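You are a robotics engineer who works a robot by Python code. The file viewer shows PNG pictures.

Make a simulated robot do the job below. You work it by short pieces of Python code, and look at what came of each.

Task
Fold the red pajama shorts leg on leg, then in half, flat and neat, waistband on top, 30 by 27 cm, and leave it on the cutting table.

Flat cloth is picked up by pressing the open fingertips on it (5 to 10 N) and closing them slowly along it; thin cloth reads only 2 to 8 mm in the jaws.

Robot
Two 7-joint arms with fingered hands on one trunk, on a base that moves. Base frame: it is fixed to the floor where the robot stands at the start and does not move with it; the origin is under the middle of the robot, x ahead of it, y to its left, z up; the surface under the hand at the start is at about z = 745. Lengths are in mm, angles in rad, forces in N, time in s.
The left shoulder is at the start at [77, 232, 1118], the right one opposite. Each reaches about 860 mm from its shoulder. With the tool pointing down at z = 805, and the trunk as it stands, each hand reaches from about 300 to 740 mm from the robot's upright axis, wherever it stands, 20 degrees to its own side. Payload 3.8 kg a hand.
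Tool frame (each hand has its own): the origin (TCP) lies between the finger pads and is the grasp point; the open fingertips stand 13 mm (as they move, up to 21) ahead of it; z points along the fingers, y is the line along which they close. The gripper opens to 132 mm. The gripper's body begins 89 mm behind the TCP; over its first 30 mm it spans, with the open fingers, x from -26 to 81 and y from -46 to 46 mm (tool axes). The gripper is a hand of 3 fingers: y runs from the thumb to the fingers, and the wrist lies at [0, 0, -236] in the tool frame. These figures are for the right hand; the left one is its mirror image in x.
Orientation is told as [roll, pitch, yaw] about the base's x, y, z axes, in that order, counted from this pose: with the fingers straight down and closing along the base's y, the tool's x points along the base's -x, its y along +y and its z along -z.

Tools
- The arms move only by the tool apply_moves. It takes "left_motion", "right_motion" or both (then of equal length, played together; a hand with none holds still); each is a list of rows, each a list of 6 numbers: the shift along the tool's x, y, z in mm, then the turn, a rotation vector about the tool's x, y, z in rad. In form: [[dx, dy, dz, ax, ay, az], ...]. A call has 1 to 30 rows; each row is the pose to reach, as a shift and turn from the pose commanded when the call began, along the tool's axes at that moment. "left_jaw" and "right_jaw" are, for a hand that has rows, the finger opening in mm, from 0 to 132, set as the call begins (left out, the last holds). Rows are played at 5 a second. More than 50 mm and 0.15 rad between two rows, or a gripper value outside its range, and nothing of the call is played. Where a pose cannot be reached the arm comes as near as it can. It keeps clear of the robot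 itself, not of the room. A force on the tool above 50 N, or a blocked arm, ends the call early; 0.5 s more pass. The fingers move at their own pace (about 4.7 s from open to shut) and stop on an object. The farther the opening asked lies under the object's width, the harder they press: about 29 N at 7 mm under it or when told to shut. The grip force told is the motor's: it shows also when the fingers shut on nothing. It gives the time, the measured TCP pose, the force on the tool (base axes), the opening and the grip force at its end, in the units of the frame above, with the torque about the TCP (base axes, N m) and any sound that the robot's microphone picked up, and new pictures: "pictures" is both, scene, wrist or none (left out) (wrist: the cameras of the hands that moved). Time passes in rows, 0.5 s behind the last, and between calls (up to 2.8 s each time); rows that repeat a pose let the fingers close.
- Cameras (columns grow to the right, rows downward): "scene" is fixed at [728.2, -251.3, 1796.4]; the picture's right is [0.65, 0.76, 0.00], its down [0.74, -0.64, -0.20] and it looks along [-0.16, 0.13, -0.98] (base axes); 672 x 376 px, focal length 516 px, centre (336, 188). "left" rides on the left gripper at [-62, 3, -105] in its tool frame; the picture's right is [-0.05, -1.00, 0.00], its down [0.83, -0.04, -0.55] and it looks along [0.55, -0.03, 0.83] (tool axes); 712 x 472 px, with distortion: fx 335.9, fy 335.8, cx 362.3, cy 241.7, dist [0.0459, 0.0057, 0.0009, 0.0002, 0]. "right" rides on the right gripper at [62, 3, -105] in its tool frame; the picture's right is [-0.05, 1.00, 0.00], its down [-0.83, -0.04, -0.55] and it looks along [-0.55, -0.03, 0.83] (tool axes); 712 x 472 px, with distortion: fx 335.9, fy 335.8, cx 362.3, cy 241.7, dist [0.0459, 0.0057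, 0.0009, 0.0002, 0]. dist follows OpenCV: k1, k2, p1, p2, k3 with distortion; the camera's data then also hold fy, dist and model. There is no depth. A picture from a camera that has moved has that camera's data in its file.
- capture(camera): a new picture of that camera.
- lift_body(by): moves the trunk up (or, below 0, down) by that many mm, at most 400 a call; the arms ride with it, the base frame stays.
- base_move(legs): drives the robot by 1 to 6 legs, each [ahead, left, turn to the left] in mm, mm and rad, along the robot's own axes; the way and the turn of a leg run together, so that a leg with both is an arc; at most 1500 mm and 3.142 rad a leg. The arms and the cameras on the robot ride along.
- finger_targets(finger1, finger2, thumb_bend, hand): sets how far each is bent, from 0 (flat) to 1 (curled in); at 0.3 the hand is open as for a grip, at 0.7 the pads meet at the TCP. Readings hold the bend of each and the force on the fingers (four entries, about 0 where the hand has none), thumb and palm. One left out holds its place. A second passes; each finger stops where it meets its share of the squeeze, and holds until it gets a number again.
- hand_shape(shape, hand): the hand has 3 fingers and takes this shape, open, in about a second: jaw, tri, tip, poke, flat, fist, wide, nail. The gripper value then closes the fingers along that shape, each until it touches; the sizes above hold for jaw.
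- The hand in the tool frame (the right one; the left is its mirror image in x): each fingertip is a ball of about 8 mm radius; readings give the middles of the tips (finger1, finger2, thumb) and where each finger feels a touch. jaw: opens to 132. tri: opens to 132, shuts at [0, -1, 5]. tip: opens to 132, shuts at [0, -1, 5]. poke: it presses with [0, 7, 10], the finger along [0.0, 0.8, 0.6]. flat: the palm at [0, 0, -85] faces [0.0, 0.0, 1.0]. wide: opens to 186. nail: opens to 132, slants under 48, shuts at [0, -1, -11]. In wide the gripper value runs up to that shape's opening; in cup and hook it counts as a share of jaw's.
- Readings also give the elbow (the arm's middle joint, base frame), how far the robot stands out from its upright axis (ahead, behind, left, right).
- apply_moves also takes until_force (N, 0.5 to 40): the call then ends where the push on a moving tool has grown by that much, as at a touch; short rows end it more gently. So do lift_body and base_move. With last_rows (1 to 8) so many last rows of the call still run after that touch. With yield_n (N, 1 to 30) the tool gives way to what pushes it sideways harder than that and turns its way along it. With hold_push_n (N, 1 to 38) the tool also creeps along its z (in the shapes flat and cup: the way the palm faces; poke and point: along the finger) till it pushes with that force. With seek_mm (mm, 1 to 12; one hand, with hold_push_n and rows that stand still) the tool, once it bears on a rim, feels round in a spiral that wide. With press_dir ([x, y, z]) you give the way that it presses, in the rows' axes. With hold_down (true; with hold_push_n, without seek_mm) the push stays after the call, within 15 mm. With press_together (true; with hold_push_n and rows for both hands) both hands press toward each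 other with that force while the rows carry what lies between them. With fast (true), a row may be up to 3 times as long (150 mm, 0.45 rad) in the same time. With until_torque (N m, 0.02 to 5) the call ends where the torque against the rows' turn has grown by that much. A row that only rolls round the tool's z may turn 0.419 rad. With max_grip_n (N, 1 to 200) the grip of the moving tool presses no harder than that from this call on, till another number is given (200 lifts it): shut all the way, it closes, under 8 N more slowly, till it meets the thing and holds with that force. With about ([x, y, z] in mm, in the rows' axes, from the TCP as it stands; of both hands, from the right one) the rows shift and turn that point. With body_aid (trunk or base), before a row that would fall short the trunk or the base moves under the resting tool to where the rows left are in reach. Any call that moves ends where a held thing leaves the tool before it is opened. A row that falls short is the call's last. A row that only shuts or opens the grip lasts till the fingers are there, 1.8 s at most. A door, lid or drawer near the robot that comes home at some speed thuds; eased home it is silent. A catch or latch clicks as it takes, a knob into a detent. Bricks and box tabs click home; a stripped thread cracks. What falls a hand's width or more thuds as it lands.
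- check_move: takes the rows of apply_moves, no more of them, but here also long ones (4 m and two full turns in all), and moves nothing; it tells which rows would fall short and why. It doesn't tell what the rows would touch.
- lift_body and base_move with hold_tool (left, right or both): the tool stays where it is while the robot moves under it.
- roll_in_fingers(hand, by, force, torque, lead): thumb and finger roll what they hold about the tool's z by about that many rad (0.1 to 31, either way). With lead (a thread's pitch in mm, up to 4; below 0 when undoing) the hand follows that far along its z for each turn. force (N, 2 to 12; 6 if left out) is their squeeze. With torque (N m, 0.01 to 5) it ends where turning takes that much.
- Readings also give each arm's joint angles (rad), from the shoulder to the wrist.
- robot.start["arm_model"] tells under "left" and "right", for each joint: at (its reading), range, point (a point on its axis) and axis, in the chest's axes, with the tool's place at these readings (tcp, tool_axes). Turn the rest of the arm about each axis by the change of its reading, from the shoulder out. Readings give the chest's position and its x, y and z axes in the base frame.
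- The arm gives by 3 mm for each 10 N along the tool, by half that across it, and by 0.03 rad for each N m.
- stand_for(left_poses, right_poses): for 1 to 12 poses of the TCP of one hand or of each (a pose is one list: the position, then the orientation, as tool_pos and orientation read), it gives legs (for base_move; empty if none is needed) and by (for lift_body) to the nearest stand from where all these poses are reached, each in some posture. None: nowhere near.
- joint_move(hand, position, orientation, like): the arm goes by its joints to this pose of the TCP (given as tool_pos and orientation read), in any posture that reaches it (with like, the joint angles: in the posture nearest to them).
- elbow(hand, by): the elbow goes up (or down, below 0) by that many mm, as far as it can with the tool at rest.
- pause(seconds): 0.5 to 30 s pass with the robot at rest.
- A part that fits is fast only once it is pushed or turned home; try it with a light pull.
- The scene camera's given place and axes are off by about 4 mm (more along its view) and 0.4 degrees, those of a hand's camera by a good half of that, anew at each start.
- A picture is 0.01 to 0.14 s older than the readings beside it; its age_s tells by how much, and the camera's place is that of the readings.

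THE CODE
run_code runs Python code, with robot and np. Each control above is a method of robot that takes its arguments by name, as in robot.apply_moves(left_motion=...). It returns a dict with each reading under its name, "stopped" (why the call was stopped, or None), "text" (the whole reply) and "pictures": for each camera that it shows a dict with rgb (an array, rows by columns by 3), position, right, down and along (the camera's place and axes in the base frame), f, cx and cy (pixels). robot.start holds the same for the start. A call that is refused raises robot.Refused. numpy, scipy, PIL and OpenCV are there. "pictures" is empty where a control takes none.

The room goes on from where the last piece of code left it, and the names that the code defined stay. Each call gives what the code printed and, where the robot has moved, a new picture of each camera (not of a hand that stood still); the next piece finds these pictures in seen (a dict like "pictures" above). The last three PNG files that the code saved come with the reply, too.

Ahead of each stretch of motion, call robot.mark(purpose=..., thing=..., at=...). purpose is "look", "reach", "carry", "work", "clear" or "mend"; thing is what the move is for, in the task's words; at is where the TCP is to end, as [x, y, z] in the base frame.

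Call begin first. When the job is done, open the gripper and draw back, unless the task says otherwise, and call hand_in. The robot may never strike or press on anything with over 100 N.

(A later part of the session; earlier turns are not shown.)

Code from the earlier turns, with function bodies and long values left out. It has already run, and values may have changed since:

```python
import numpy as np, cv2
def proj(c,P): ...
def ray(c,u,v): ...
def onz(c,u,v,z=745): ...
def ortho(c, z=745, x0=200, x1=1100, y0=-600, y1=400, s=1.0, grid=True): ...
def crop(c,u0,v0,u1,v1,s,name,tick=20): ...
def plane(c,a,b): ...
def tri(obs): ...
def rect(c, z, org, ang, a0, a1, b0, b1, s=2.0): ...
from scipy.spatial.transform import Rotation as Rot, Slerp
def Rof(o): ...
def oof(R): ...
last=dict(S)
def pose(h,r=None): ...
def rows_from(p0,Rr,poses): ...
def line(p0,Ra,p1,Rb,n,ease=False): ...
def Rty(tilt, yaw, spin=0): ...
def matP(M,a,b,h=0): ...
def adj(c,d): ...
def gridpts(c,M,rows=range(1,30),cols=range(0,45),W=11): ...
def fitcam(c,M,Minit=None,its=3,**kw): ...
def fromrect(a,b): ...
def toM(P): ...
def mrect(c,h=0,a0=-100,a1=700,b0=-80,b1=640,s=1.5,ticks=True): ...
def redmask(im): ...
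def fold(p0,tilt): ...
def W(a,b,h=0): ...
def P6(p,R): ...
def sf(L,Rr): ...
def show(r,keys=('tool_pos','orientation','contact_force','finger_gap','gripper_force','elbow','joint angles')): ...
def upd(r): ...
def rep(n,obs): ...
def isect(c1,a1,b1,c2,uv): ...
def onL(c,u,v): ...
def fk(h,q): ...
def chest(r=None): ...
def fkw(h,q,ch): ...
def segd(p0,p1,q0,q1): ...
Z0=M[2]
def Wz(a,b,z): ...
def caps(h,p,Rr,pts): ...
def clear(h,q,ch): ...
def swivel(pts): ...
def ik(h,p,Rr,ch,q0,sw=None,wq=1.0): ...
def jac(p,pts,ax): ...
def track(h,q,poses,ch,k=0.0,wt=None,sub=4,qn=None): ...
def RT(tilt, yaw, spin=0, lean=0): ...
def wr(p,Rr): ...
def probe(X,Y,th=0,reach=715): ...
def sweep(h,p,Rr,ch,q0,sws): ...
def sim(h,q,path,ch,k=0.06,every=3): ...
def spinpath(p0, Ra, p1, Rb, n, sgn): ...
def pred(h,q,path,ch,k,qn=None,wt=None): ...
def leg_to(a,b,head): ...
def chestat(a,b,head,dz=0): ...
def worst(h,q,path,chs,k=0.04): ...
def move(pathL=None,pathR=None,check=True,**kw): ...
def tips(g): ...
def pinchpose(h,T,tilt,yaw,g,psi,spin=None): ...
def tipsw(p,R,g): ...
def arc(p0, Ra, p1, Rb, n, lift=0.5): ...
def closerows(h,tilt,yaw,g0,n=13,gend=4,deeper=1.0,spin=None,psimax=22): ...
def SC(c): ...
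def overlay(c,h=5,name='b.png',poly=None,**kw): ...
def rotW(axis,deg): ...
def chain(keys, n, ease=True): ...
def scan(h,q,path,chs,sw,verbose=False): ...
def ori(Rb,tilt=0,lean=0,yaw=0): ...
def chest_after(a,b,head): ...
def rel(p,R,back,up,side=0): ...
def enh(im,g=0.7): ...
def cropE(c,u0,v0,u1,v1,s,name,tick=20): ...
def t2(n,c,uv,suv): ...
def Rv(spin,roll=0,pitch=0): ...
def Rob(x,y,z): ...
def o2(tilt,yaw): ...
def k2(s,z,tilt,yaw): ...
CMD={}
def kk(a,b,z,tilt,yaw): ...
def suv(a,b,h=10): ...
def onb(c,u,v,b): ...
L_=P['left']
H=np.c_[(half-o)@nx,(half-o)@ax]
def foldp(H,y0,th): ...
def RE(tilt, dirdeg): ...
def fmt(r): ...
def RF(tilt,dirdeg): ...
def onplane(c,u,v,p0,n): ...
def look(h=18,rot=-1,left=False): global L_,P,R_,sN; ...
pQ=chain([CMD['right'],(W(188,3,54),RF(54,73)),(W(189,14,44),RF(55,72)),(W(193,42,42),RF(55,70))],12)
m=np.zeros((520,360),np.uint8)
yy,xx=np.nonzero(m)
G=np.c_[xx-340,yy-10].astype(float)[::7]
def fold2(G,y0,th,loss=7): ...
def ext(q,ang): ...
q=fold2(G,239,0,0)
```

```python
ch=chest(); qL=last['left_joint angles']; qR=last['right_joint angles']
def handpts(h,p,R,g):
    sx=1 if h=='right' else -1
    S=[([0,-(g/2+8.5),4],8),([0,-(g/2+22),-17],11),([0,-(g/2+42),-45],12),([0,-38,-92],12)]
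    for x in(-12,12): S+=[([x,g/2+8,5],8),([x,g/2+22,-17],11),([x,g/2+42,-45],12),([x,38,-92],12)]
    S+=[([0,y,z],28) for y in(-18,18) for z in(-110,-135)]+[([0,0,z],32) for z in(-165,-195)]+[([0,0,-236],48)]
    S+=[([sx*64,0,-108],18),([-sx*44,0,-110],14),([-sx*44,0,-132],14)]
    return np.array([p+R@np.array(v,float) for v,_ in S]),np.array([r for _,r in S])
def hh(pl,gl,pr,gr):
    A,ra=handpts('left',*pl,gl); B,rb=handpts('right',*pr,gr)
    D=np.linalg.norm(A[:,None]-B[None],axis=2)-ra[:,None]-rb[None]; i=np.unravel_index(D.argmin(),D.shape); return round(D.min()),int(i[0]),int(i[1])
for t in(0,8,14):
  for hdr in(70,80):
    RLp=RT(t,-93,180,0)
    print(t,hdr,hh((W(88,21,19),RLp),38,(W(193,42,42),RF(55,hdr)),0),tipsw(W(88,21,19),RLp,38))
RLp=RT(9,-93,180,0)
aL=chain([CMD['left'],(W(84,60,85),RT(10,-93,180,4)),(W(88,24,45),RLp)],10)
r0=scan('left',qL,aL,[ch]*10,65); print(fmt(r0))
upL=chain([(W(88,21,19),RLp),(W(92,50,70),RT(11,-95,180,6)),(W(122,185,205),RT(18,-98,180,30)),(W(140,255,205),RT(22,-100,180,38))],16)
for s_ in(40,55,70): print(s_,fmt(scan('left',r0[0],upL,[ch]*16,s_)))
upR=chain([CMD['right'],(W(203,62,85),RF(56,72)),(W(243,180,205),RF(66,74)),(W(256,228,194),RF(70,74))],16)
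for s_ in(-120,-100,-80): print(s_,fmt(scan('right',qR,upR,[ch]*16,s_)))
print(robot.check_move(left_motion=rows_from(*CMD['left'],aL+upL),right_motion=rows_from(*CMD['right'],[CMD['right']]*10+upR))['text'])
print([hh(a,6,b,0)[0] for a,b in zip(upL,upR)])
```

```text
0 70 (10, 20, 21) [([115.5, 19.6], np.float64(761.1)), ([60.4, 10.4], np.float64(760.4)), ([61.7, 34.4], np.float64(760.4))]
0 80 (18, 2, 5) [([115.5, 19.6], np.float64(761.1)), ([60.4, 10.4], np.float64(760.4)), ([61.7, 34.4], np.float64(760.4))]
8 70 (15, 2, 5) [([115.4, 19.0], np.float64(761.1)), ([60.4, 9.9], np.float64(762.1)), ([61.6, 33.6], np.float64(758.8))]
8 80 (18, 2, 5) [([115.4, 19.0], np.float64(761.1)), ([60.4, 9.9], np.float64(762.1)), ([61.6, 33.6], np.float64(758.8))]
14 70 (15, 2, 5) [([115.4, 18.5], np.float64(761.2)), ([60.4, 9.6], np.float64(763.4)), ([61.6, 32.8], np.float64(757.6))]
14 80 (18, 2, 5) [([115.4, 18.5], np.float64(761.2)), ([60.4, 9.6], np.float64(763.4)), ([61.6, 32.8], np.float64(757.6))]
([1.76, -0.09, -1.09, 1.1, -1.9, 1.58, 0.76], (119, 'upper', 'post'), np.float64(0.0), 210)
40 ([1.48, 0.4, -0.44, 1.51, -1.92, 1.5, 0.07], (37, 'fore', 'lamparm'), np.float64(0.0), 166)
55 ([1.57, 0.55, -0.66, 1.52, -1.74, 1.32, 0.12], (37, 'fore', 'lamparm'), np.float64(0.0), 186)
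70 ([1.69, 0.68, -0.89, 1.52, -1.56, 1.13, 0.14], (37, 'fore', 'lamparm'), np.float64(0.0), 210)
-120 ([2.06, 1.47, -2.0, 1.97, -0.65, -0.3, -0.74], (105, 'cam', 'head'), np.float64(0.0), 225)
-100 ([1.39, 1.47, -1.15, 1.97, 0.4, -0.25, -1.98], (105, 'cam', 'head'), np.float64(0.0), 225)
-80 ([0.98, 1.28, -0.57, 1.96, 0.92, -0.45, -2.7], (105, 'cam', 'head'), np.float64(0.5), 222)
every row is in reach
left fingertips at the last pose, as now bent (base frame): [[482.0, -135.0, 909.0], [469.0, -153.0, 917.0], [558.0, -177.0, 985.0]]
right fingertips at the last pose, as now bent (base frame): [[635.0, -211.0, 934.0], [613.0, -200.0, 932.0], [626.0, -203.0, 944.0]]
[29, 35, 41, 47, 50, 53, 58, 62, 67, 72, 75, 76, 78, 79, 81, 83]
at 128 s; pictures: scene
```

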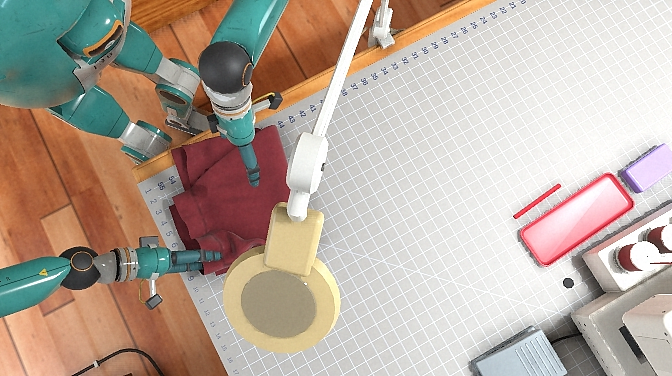

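```python
out=[]
for t in(5,15,25,35,45):
  for ln in(35,45,55):
    Rtop=RT(t,-98,180,ln); Rm=Slerp([0,1],Rot.from_matrix([RLp,Rtop]))
    upL=chain([(W(88,21,19),RLp),(W(92,50,70),Rm(0.2).as_matrix()),(W(120,185,203),Rm(0.8).as_matrix()),(W(136,252,203),Rtop)],14)
    rs=[scan('left',r0[0],upL,[ch]*14,s_) for s_ in(50,75)]
    print(t,ln,round(np.degrees((Rot.from_matrix(RLp.T@Rtop)).magnitude())),[ (x[1],x[2]) for x in rs],rs[0][0].round(2))
```

```text
5 35 35 [((80, 'fore', 'lamparm'), np.float64(0.0)), ((80, 'fore', 'lamparm'), np.float64(0.0))] [ 1.56  0.43 -0.62  1.68 -2.17  1.57  0.4 ]
5 45 45 [((108, 'fore', 'lamparm'), np.float64(0.0)), ((104, 'fore', 'post'), np.float64(0.0))] [ 1.45  0.48 -0.62  1.82 -2.26  1.42  0.42]
5 55 55 [((132, 'fore', 'post'), np.float64(0.0)), ((112, 'upper', 'post'), np.float64(0.0))] [ 1.35  0.52 -0.63  1.92 -2.37  1.24  0.44]
15 35 36 [((52, 'fore', 'lamparm'), np.float64(0.0)), ((52, 'fore', 'lamparm'), np.float64(0.0))] [ 1.55  0.47 -0.6   1.6  -1.97  1.48  0.28]
15 45 46 [((80, 'fore', 'lamparm'), np.float64(0.0)), ((80, 'fore', 'lamparm'), np.float64(0.0))] [ 1.45  0.52 -0.59  1.73 -2.03  1.31  0.27]
15 55 56 [((103, 'fore', 'post'), np.float64(0.0)), ((91, 'fore', 'post'), np.float64(0.0))] [ 1.34  0.56 -0.59  1.83 -2.11  1.13  0.25]
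25 35 39 [((33, 'fore', 'lamparm'), np.float64(0.0)), ((33, 'fore', 'lamparm'), np.float64(0.0))] [ 1.55  0.49 -0.58  1.48 -1.76  1.41  0.13]
25 45 49 [((59, 'fore', 'lamparm'), np.float64(0.0)), ((55, 'fore', 'post'), np.float64(0.0))] [ 1.45  0.54 -0.58  1.61 -1.79  1.25  0.08]
25 55 58 [((71, 'fore', 'post'), np.float64(0.0)), ((62, 'fore', 'post'), np.float64(0.0))] [ 1.35  0.58 -0.57  1.71 -1.82  1.07  0.01]
35 35 45 [((30, 'fore', 'lamparm'), np.float64(0.0)), ((28, 'fore', 'post'), np.float64(0.0))] [ 1.56  0.5  -0.58  1.34 -1.55  1.4  -0.04]
35 45 53 [((40, 'fore', 'post'), np.float64(0.0)), ((29, 'fore', 'post'), np.float64(0.0))] [ 1.46  0.54 -0.57  1.46 -1.55  1.24 -0.12]
35 55 62 [((42, 'fore', 'post'), np.float64(0.0)), ((33, 'fore', 'post'), np.float64(0.0))] [ 1.37  0.57 -0.57  1.55 -1.54  1.09 -0.24]
45 35 51 [((24, 'fore', 'post'), np.float64(0.0)), ((12, 'fore', 'post'), np.float64(0.0))] [ 1.58  0.47 -0.59  1.15 -1.36  1.43 -0.22]
45 45 58 [((21, 'fore', 'post'), np.float64(0.0)), ((10, 'fore', 'post'), np.float64(0.0))] [ 1.5   0.51 -0.58  1.27 -1.33  1.3  -0.33]
45 55 66 [((21, 'fore', 'post'), np.float64(0.0)), ((11, 'fore', 'post'), np.float64(0.0))] [ 1.42  0.54 -0.58  1.35 -1.3   1.17 -0.47]
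at 128 s; pictures: none, as the robot has not moved
```

```python
RLp=RT(8,-93,180,-1.5)
print(tipsw(W(88,21,19),RLp,38))
aL=chain([CMD['left'],(W(80,62,92),RT(9,-93,180,3)),(W(87,22,46),RLp)],11)
print([hh(a,max(38,97-5.6*i),CMD['right'],0)[0] for i,a in enumerate(aL)])
robot.mark(purpose='reach',thing='waistband of the red pajama shorts',at=W(87,22,12).round().tolist())
r=move(aL,None,left_jaw=38,pictures='both')
look(left=True); overlay(L_,h=14,a1=260,b1=200,a0=-80,b0=-60,s=3.2,name='bl.png')
```

```text
[([115.3, 19.0], np.float64(760.4)), ([60.3, 9.9], np.float64(762.8)), ([61.5, 33.6], np.float64(759.5))]
[137, 123, 107, 90, 73, 57, 43, 27, 16, 13, 16]
t 130.5 stopped None
left {'tool_pos': [413.9, -373.6, 792.8], 'orientation': [0.024, 0.136, 1.307], 'contact_force': [-0.2, 0.2, 0.3], 'finger_gap': 38.7, 'gripper_force': 0.1, 'elbow': [251.2, -103.0, 1025.0], 'joint angles': [1.841, -0.084, -1.18, 1.058, -1.777, 1.532, 0.764]} M [87.2 22.4]
right {'tool_pos': [521.0, -377.8, 788.4], 'orientation': [-0.96, 0.0, 2.583], 'contact_force': [-0.8, -1.7, -0.3], 'finger_gap': 0.0, 'gripper_force': 29.4, 'elbow': [336.0, -759.9, 1112.0], 'joint angles': [0.602, 1.737, -0.869, 2.224, -0.401, -0.258, -1.346]} M [192.7  41. ]
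[-36.4, -321.2, 0.458] [0.1, -304.5, 1095.5] [[0.8166, 0.4024, -0.4138], [-0.442, 0.897, 0.0001], [0.3712, 0.1828, 0.9104]] [-396.0, 86.0]
left swivel 73 elbowM [-129.  252.] (178, 'fore', 'head')
at 131 s; pictures: scene, left, right_c.png, left_c.png, bl.png
```

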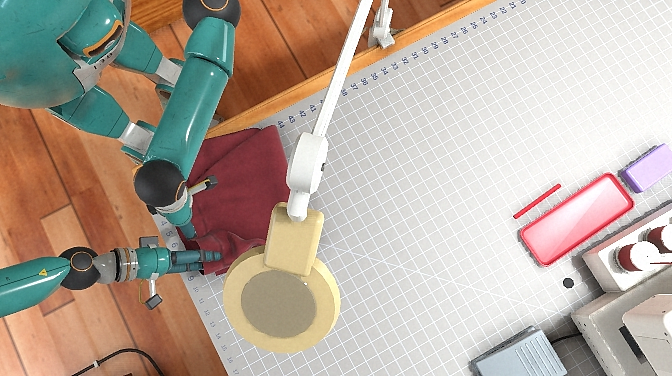

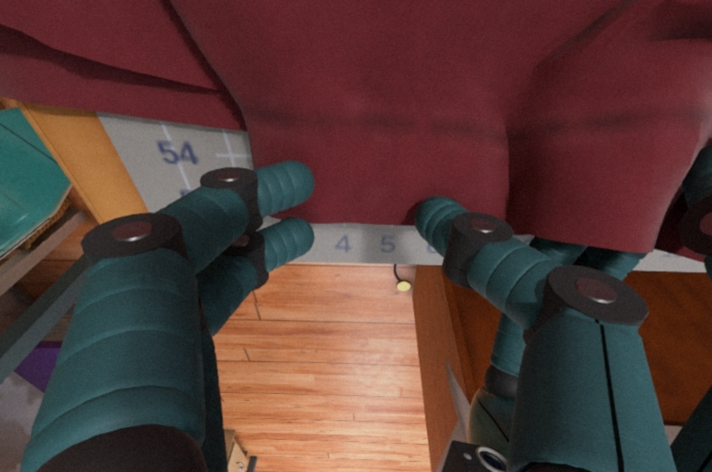

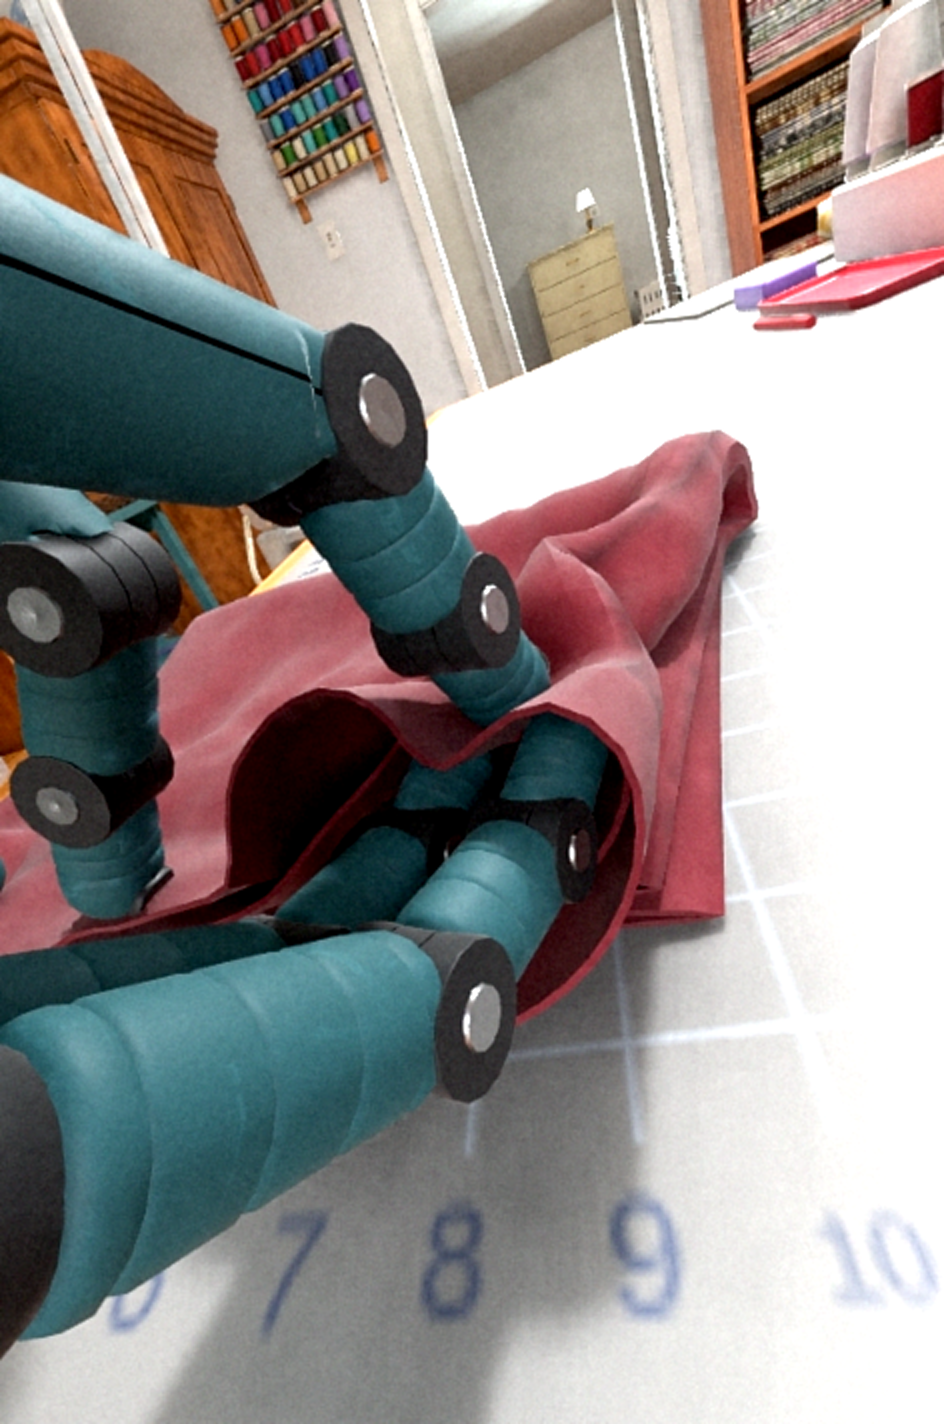

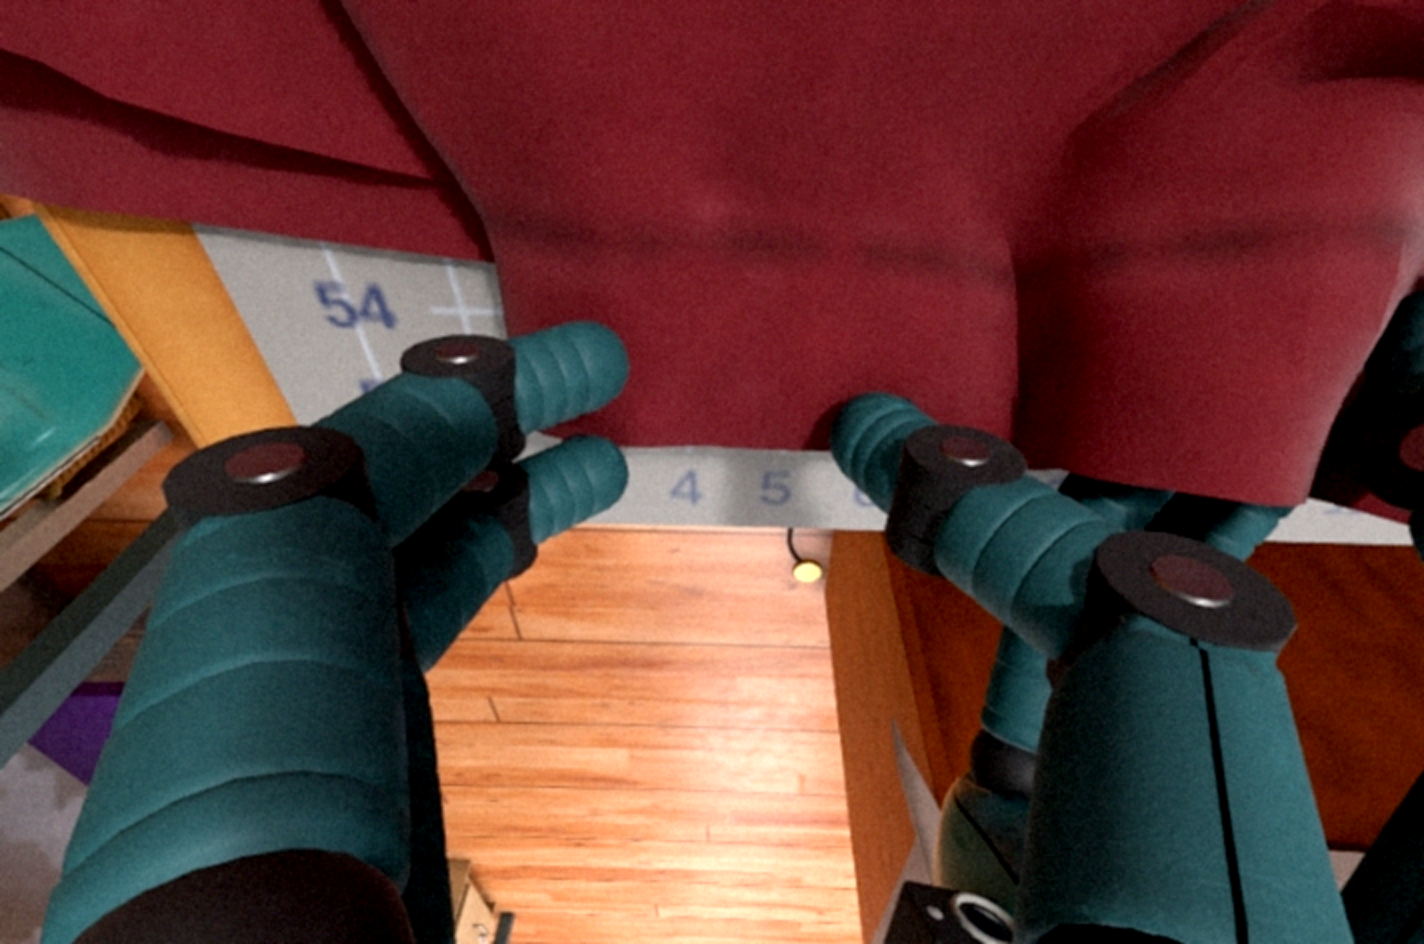

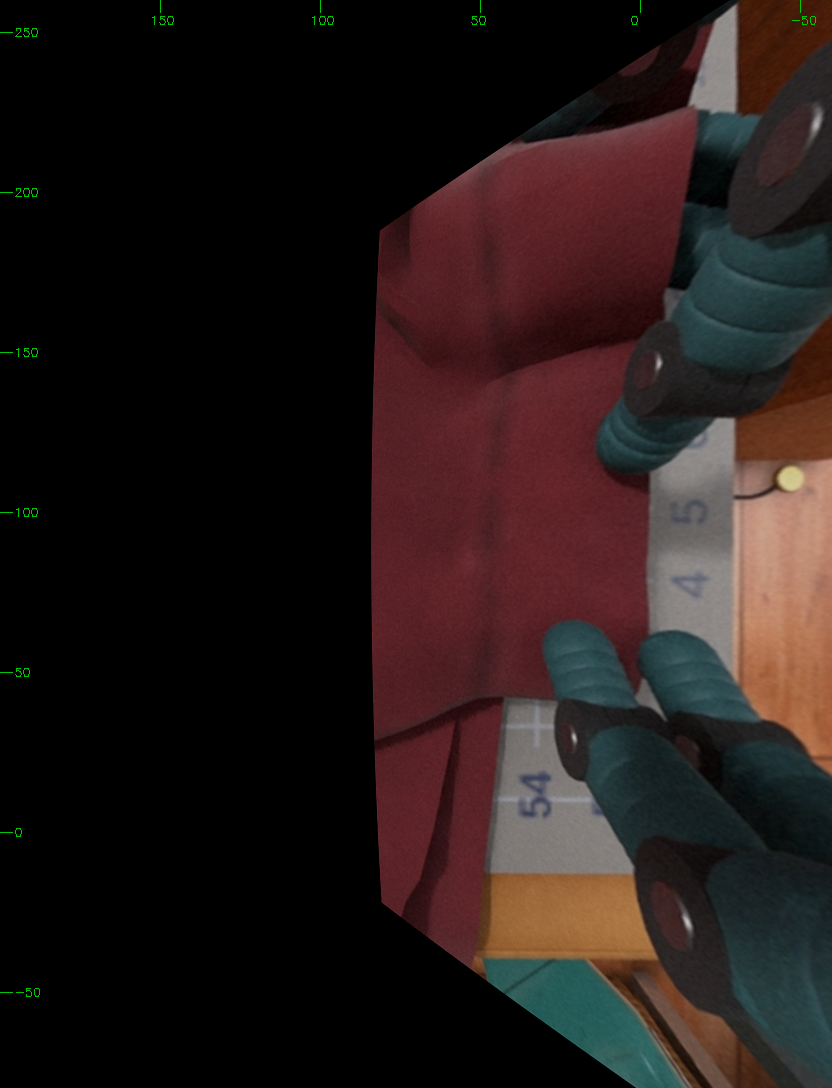

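```python
RLp=RT(8,-85,180,-1.5); print(tipsw(W(88,17.5,19),RLp,38))
dL=chain([CMD['left'],(W(88,17.5,32),RLp),(W(88,17.5,11),RLp)],8,ease=False)
robot.mark(purpose='reach',thing='waistband of the red pajama shorts',at=W(88,17.5,15).round().tolist())
r=move(dL,None,until_force=5)
print(r['left_tool_pos'][2]-Z0, {k:v for k,v in r.items() if k.startswith('left') and ('finger' in k or 'touch' in k or 'thumb' in k)})
if r['stopped']:
    r=upd(robot.apply_moves(left_motion=[[0,0,0,0,0,0]]*9,left_jaw=0,hold_push_n=6,pictures='both')); show(r); CMD.pop('left',None)
look(left=True)
```

```text
[([115.3, 19.3], np.float64(760.4)), ([62.1, 2.6], np.float64(762.8)), ([60.0, 26.3], np.float64(759.5))]
t 132.6 stopped stopped in row 8 (left hand): the force on the tool changed by as much as was asked; the commanded pose now lies on the row's line, as far along as the tool got
left {'tool_pos': [414.1, -378.4, 770.9], 'orientation': [0.026, 0.141, 1.445], 'contact_force': [0.0, 0.7, 3.6], 'finger_gap': 37.1, 'gripper_force': 0.0, 'elbow': [246.9, -106.2, 1012.0], 'joint angles': [1.803, -0.099, -1.204, 1.044, -1.812, 1.485, 0.897]} M [88.4 17.7]
right {'tool_pos': [520.7, -377.6, 788.4], 'orientation': [-0.96, 0.0, 2.583], 'contact_force': [-1.2, -1.7, -0.4], 'finger_gap': 0.0, 'gripper_force': 28.4, 'elbow': [336.0, -759.9, 1111.0], 'joint angles': [0.602, 1.737, -0.869, 2.224, -0.401, -0.258, -1.346]} M [192.4  41.1]
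[-36.4, -321.2, 0.458] [-0.3, -304.3, 1095.5] [[0.8167, 0.4023, -0.4137], [-0.442, 0.897, -0.0002], [0.371, 0.183, 0.9104]] [-395.0, 86.0]
left swivel 72 elbowM [-133.  248.] (192, 'fore', 'head')
24.518610194210055 {'left_finger_gap': 37.1, 'left_finger forces': [0.0, 0.1, 0.0, 0.1, 0.0, 0.0], 'left_fingertips': [[-12.9, 26.1, 4.8], [12.1, 26.7, 4.8], [-0.7, -28.5, 3.2]]}
t 136.3 stopped None
left {'tool_pos': [414.7, -378.8, 767.8], 'orientation': [0.025, 0.14, 1.447], 'contact_force': [1.8, 0.1, 5.5], 'finger_gap': 0.0, 'gripper_force': 29.2, 'elbow': [246.9, -107.1, 1011.0], 'joint angles': [1.799, -0.103, -1.21, 1.038, -1.815, 1.478, 0.895]} M [89.1 17.5]
right {'tool_pos': [520.6, -377.7, 788.4], 'orientation': [-0.96, 0.0, 2.583], 'contact_force': [-2.2, -1.6, -0.7], 'finger_gap': 0.0, 'gripper_force': 29.3, 'elbow': [336.0, -759.9, 1111.0], 'joint angles': [0.6, 1.737, -0.869, 2.224, -0.403, -0.258, -1.346]} M [192.3  41. ]
[-36.4, -321.2, 0.458] [-0.2, -304.4, 1095.5] [[0.8167, 0.4024, -0.4137], [-0.442, 0.897, -0.0001], [0.371, 0.1829, 0.9104]] [-395.0, 86.0]
at 136 s; pictures: scene, left, b.png, right_c.png, left_c.png
```

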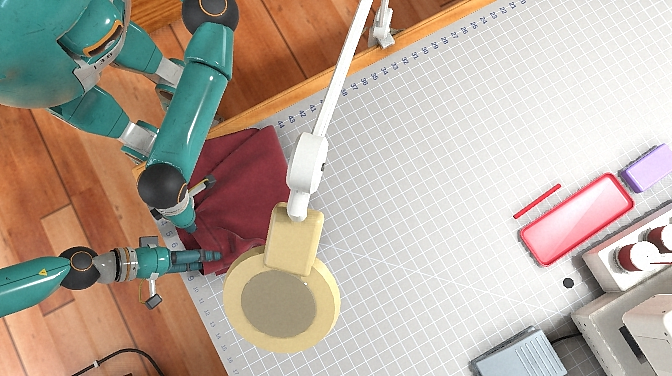

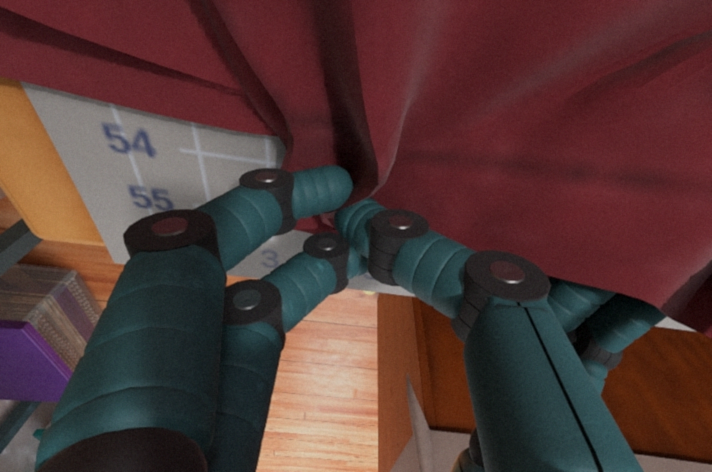

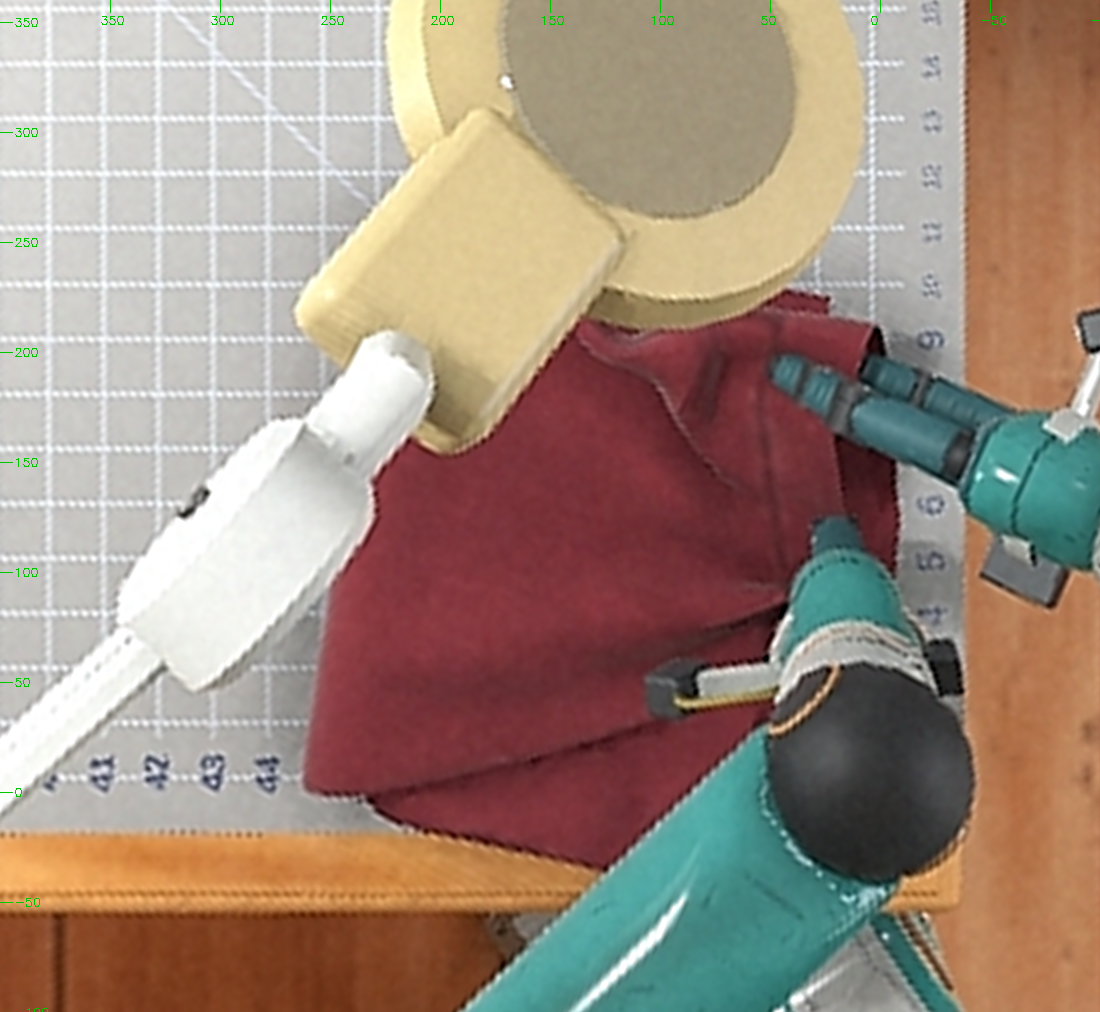

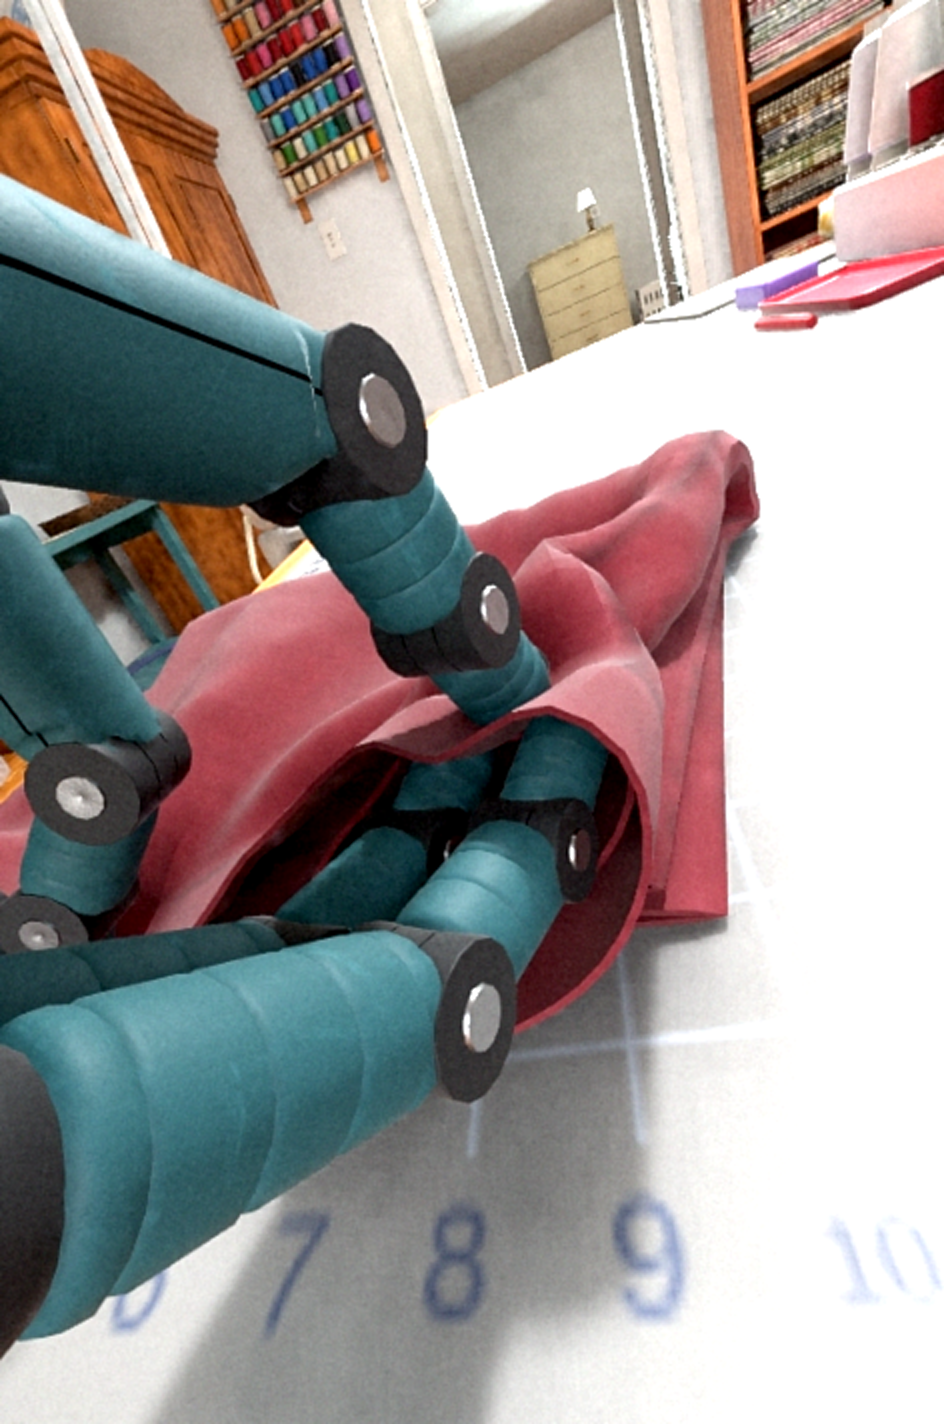

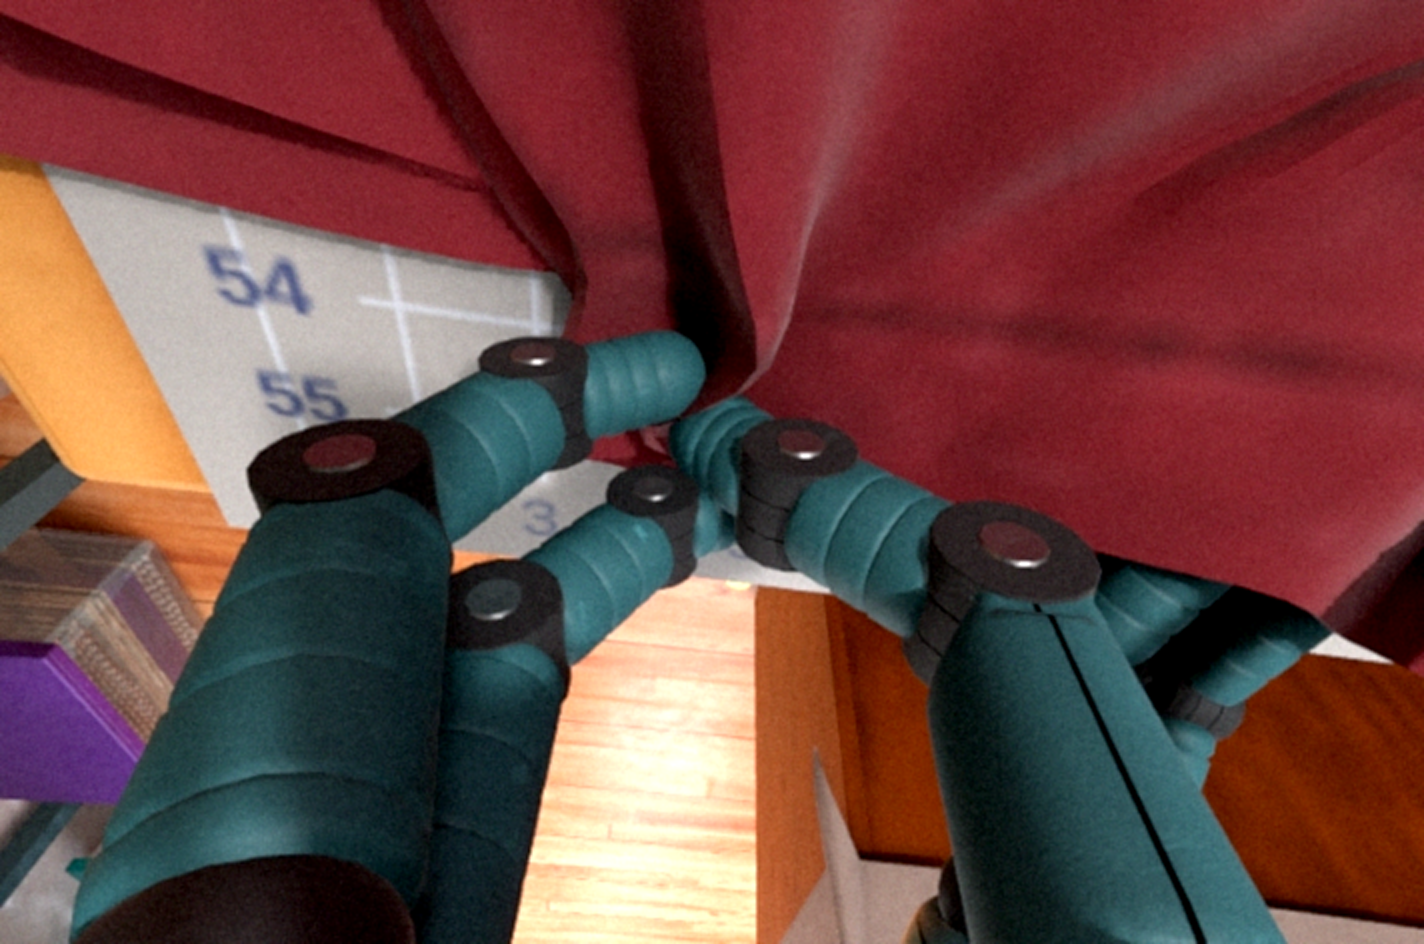

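```python
print(r['text'])
cropE(L_,270,120,450,300,6,'z.png')
```

```text
time_s: 136.3
left_tool_pos: [414.7, -378.8, 767.8]
left_orientation: [0.025, 0.14, 1.447]
left_contact_force: [1.8, 0.1, 5.5]
left_mean force: [1.43, 0.33, 4.73]
left_wrist_torque: [0.01, -0.01, 0.01]
left_finger_gap: 0.0
left_gripper_force: 29.2
left_shape: jaw
left_bend: [0.68, 0.76, 0.7]
left_finger forces: [0.1, 0.0, 0.0, 0.1, 0.1, 0.1]
left_fingertips: [[-11.9, 12.8, 2.5], [11.5, -6.1, 1.2], [-0.2, 2.5, 1.3]]
left_joint angles: [1.799, -0.103, -1.21, 1.038, -1.815, 1.478, 0.895]
left_elbow: [246.9, -107.1, 1011.0]
right_tool_pos: [520.6, -377.7, 788.4]
right_orientation: [-0.96, 0.0, 2.583]
right_contact_force: [-2.2, -1.6, -0.7]
right_mean force: [-2.21, -1.62, -0.71]
right_wrist_torque: [0.17, -0.08, 0.04]
right_finger_gap: 0.0
right_gripper_force: 29.3
right_shape: jaw
right_bend: [0.71, 0.7, 0.7]
right_finger forces: [0.1, 0.0, 0.1, 0.1, 0.0, 0.0]
right_fingertips: [[12.3, 5.4, 6.3], [-12.8, 7.6, 6.0], [-0.5, -5.6, 5.0]]
right_joint angles: [0.6, 1.737, -0.869, 2.224, -0.403, -0.258, -1.346]
right_elbow: [336.0, -759.9, 1111.0]
left joints allow a turn about the tool's z of: [3.84, -2.094]
trunk travel left (down, up): [-395.0, 86.0]
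robot x, y, heading: [-36.4, -321.2, 0.458]
stands out: [490.0, 280.0, 320.0, 630.0]
chest position: [-0.2, -304.4, 1095.5]
chest axes: [[0.8167, 0.4024, -0.4137], [-0.442, 0.897, -0.0001], [0.371, 0.1829, 0.9104]]
stops so far: 1
at 136 s; pictures: z.png
```

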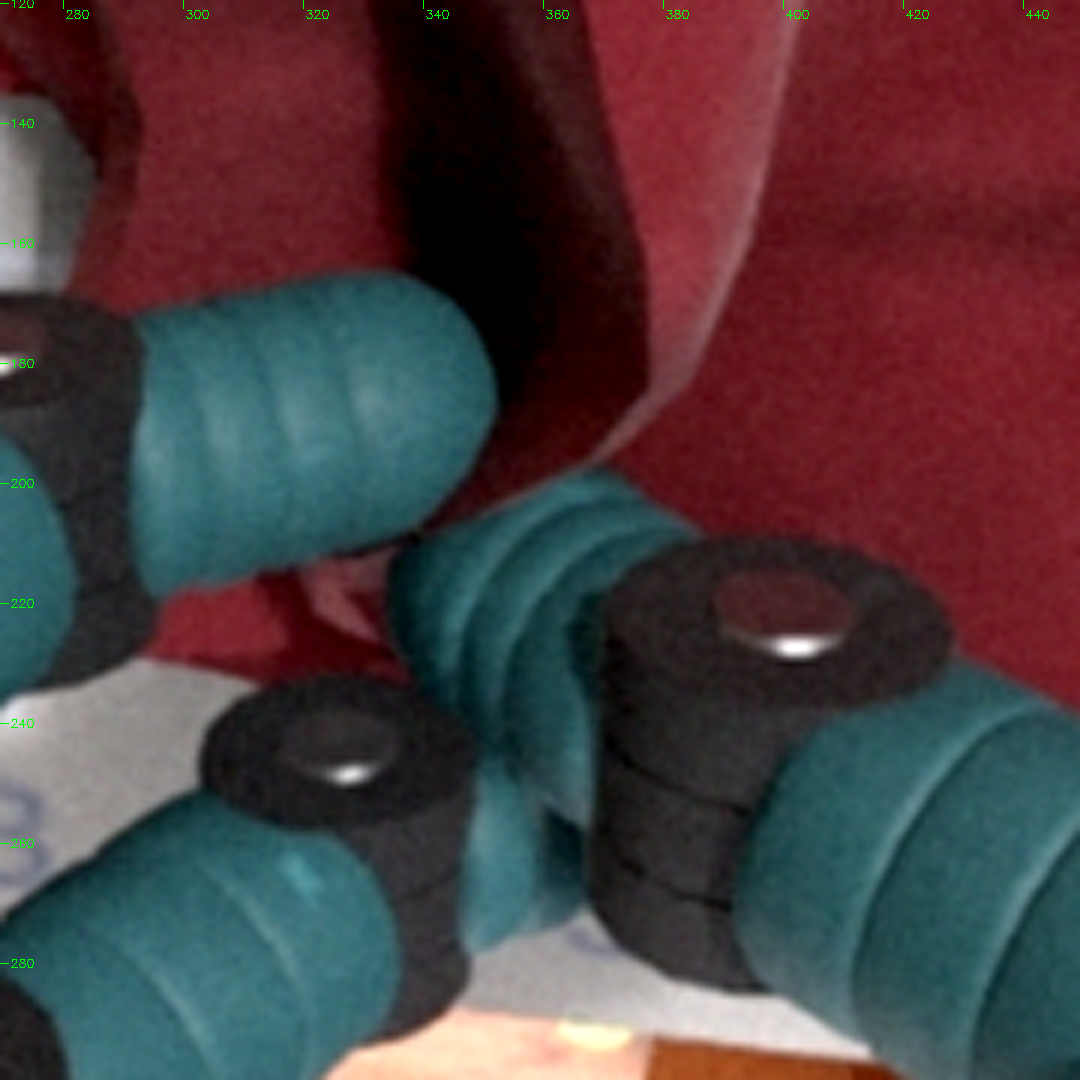

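```python
pl0=pose('left'); CMD['left']=(pl0[0]-[0,0,1.5],pl0[1])
Rtop=RT(5,-98,180,42); Rm=Slerp([0,1],Rot.from_matrix([pl0[1],Rtop]))
u1L=chain([CMD['left'],(W(92,26,42),Rm(0.05).as_matrix()),(W(99,58,82),Rm(0.2).as_matrix())],7)
u1R=chain([CMD['right'],(W(194,47,56),RF(55,71)),(W(202,68,90),RF(56,72))],7)
print([hh(a,0,b,0)[0] for a,b in zip(u1L,u1R)])
robot.mark(purpose='work',thing='red pajama shorts',at=W(136,252,203).round().tolist())
r=move(u1L,u1R,pictures='both'); print(r['left_fingertips'],r['right_fingertips'])
look(left=True)
```

```text
[18, 21, 26, 31, 37, 42, 43]
t 138.8 stopped None
left {'tool_pos': [431.8, -342.0, 826.9], 'orientation': [-0.122, 0.143, 1.391], 'contact_force': [-0.1, 0.1, -0.2], 'finger_gap': 0.0, 'gripper_force': 28.9, 'elbow': [254.0, -50.0, 1035.8], 'joint angles': [1.841, 0.084, -1.166, 1.316, -1.845, 1.489, 0.948]} M [98.  57.1]
right {'tool_pos': [534.5, -354.0, 836.3], 'orientation': [-0.977, -0.003, 2.618], 'contact_force': [-0.9, -1.5, -0.7], 'finger_gap': 0.0, 'gripper_force': 29.0, 'elbow': [341.9, -751.2, 1138.1], 'joint angles': [0.852, 1.801, -0.986, 2.248, -0.099, -0.202, -1.548]} M [200.9  67.1]
[-36.4, -321.2, 0.458] [0.1, -304.4, 1095.5] [[0.8166, 0.4024, -0.4139], [-0.442, 0.897, 0.0], [0.3713, 0.1829, 0.9103]] [-395.0, 86.0]
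left swivel 75 elbowM [-138.  305.] (166, 'upper', 'post')
right swivel -119 elbowM [  97. -362.] (234, 'hand', 'head')
[[-11.9, 12.8, 2.5], [11.5, -6.1, 1.2], [0.0, 3.1, 1.3]] [[12.3, 5.4, 6.3], [-12.8, 7.6, 6.0], [-0.5, -5.6, 5.0]]
at 139 s; pictures: scene, right, left, b.png, right_c.png, left_c.png
```

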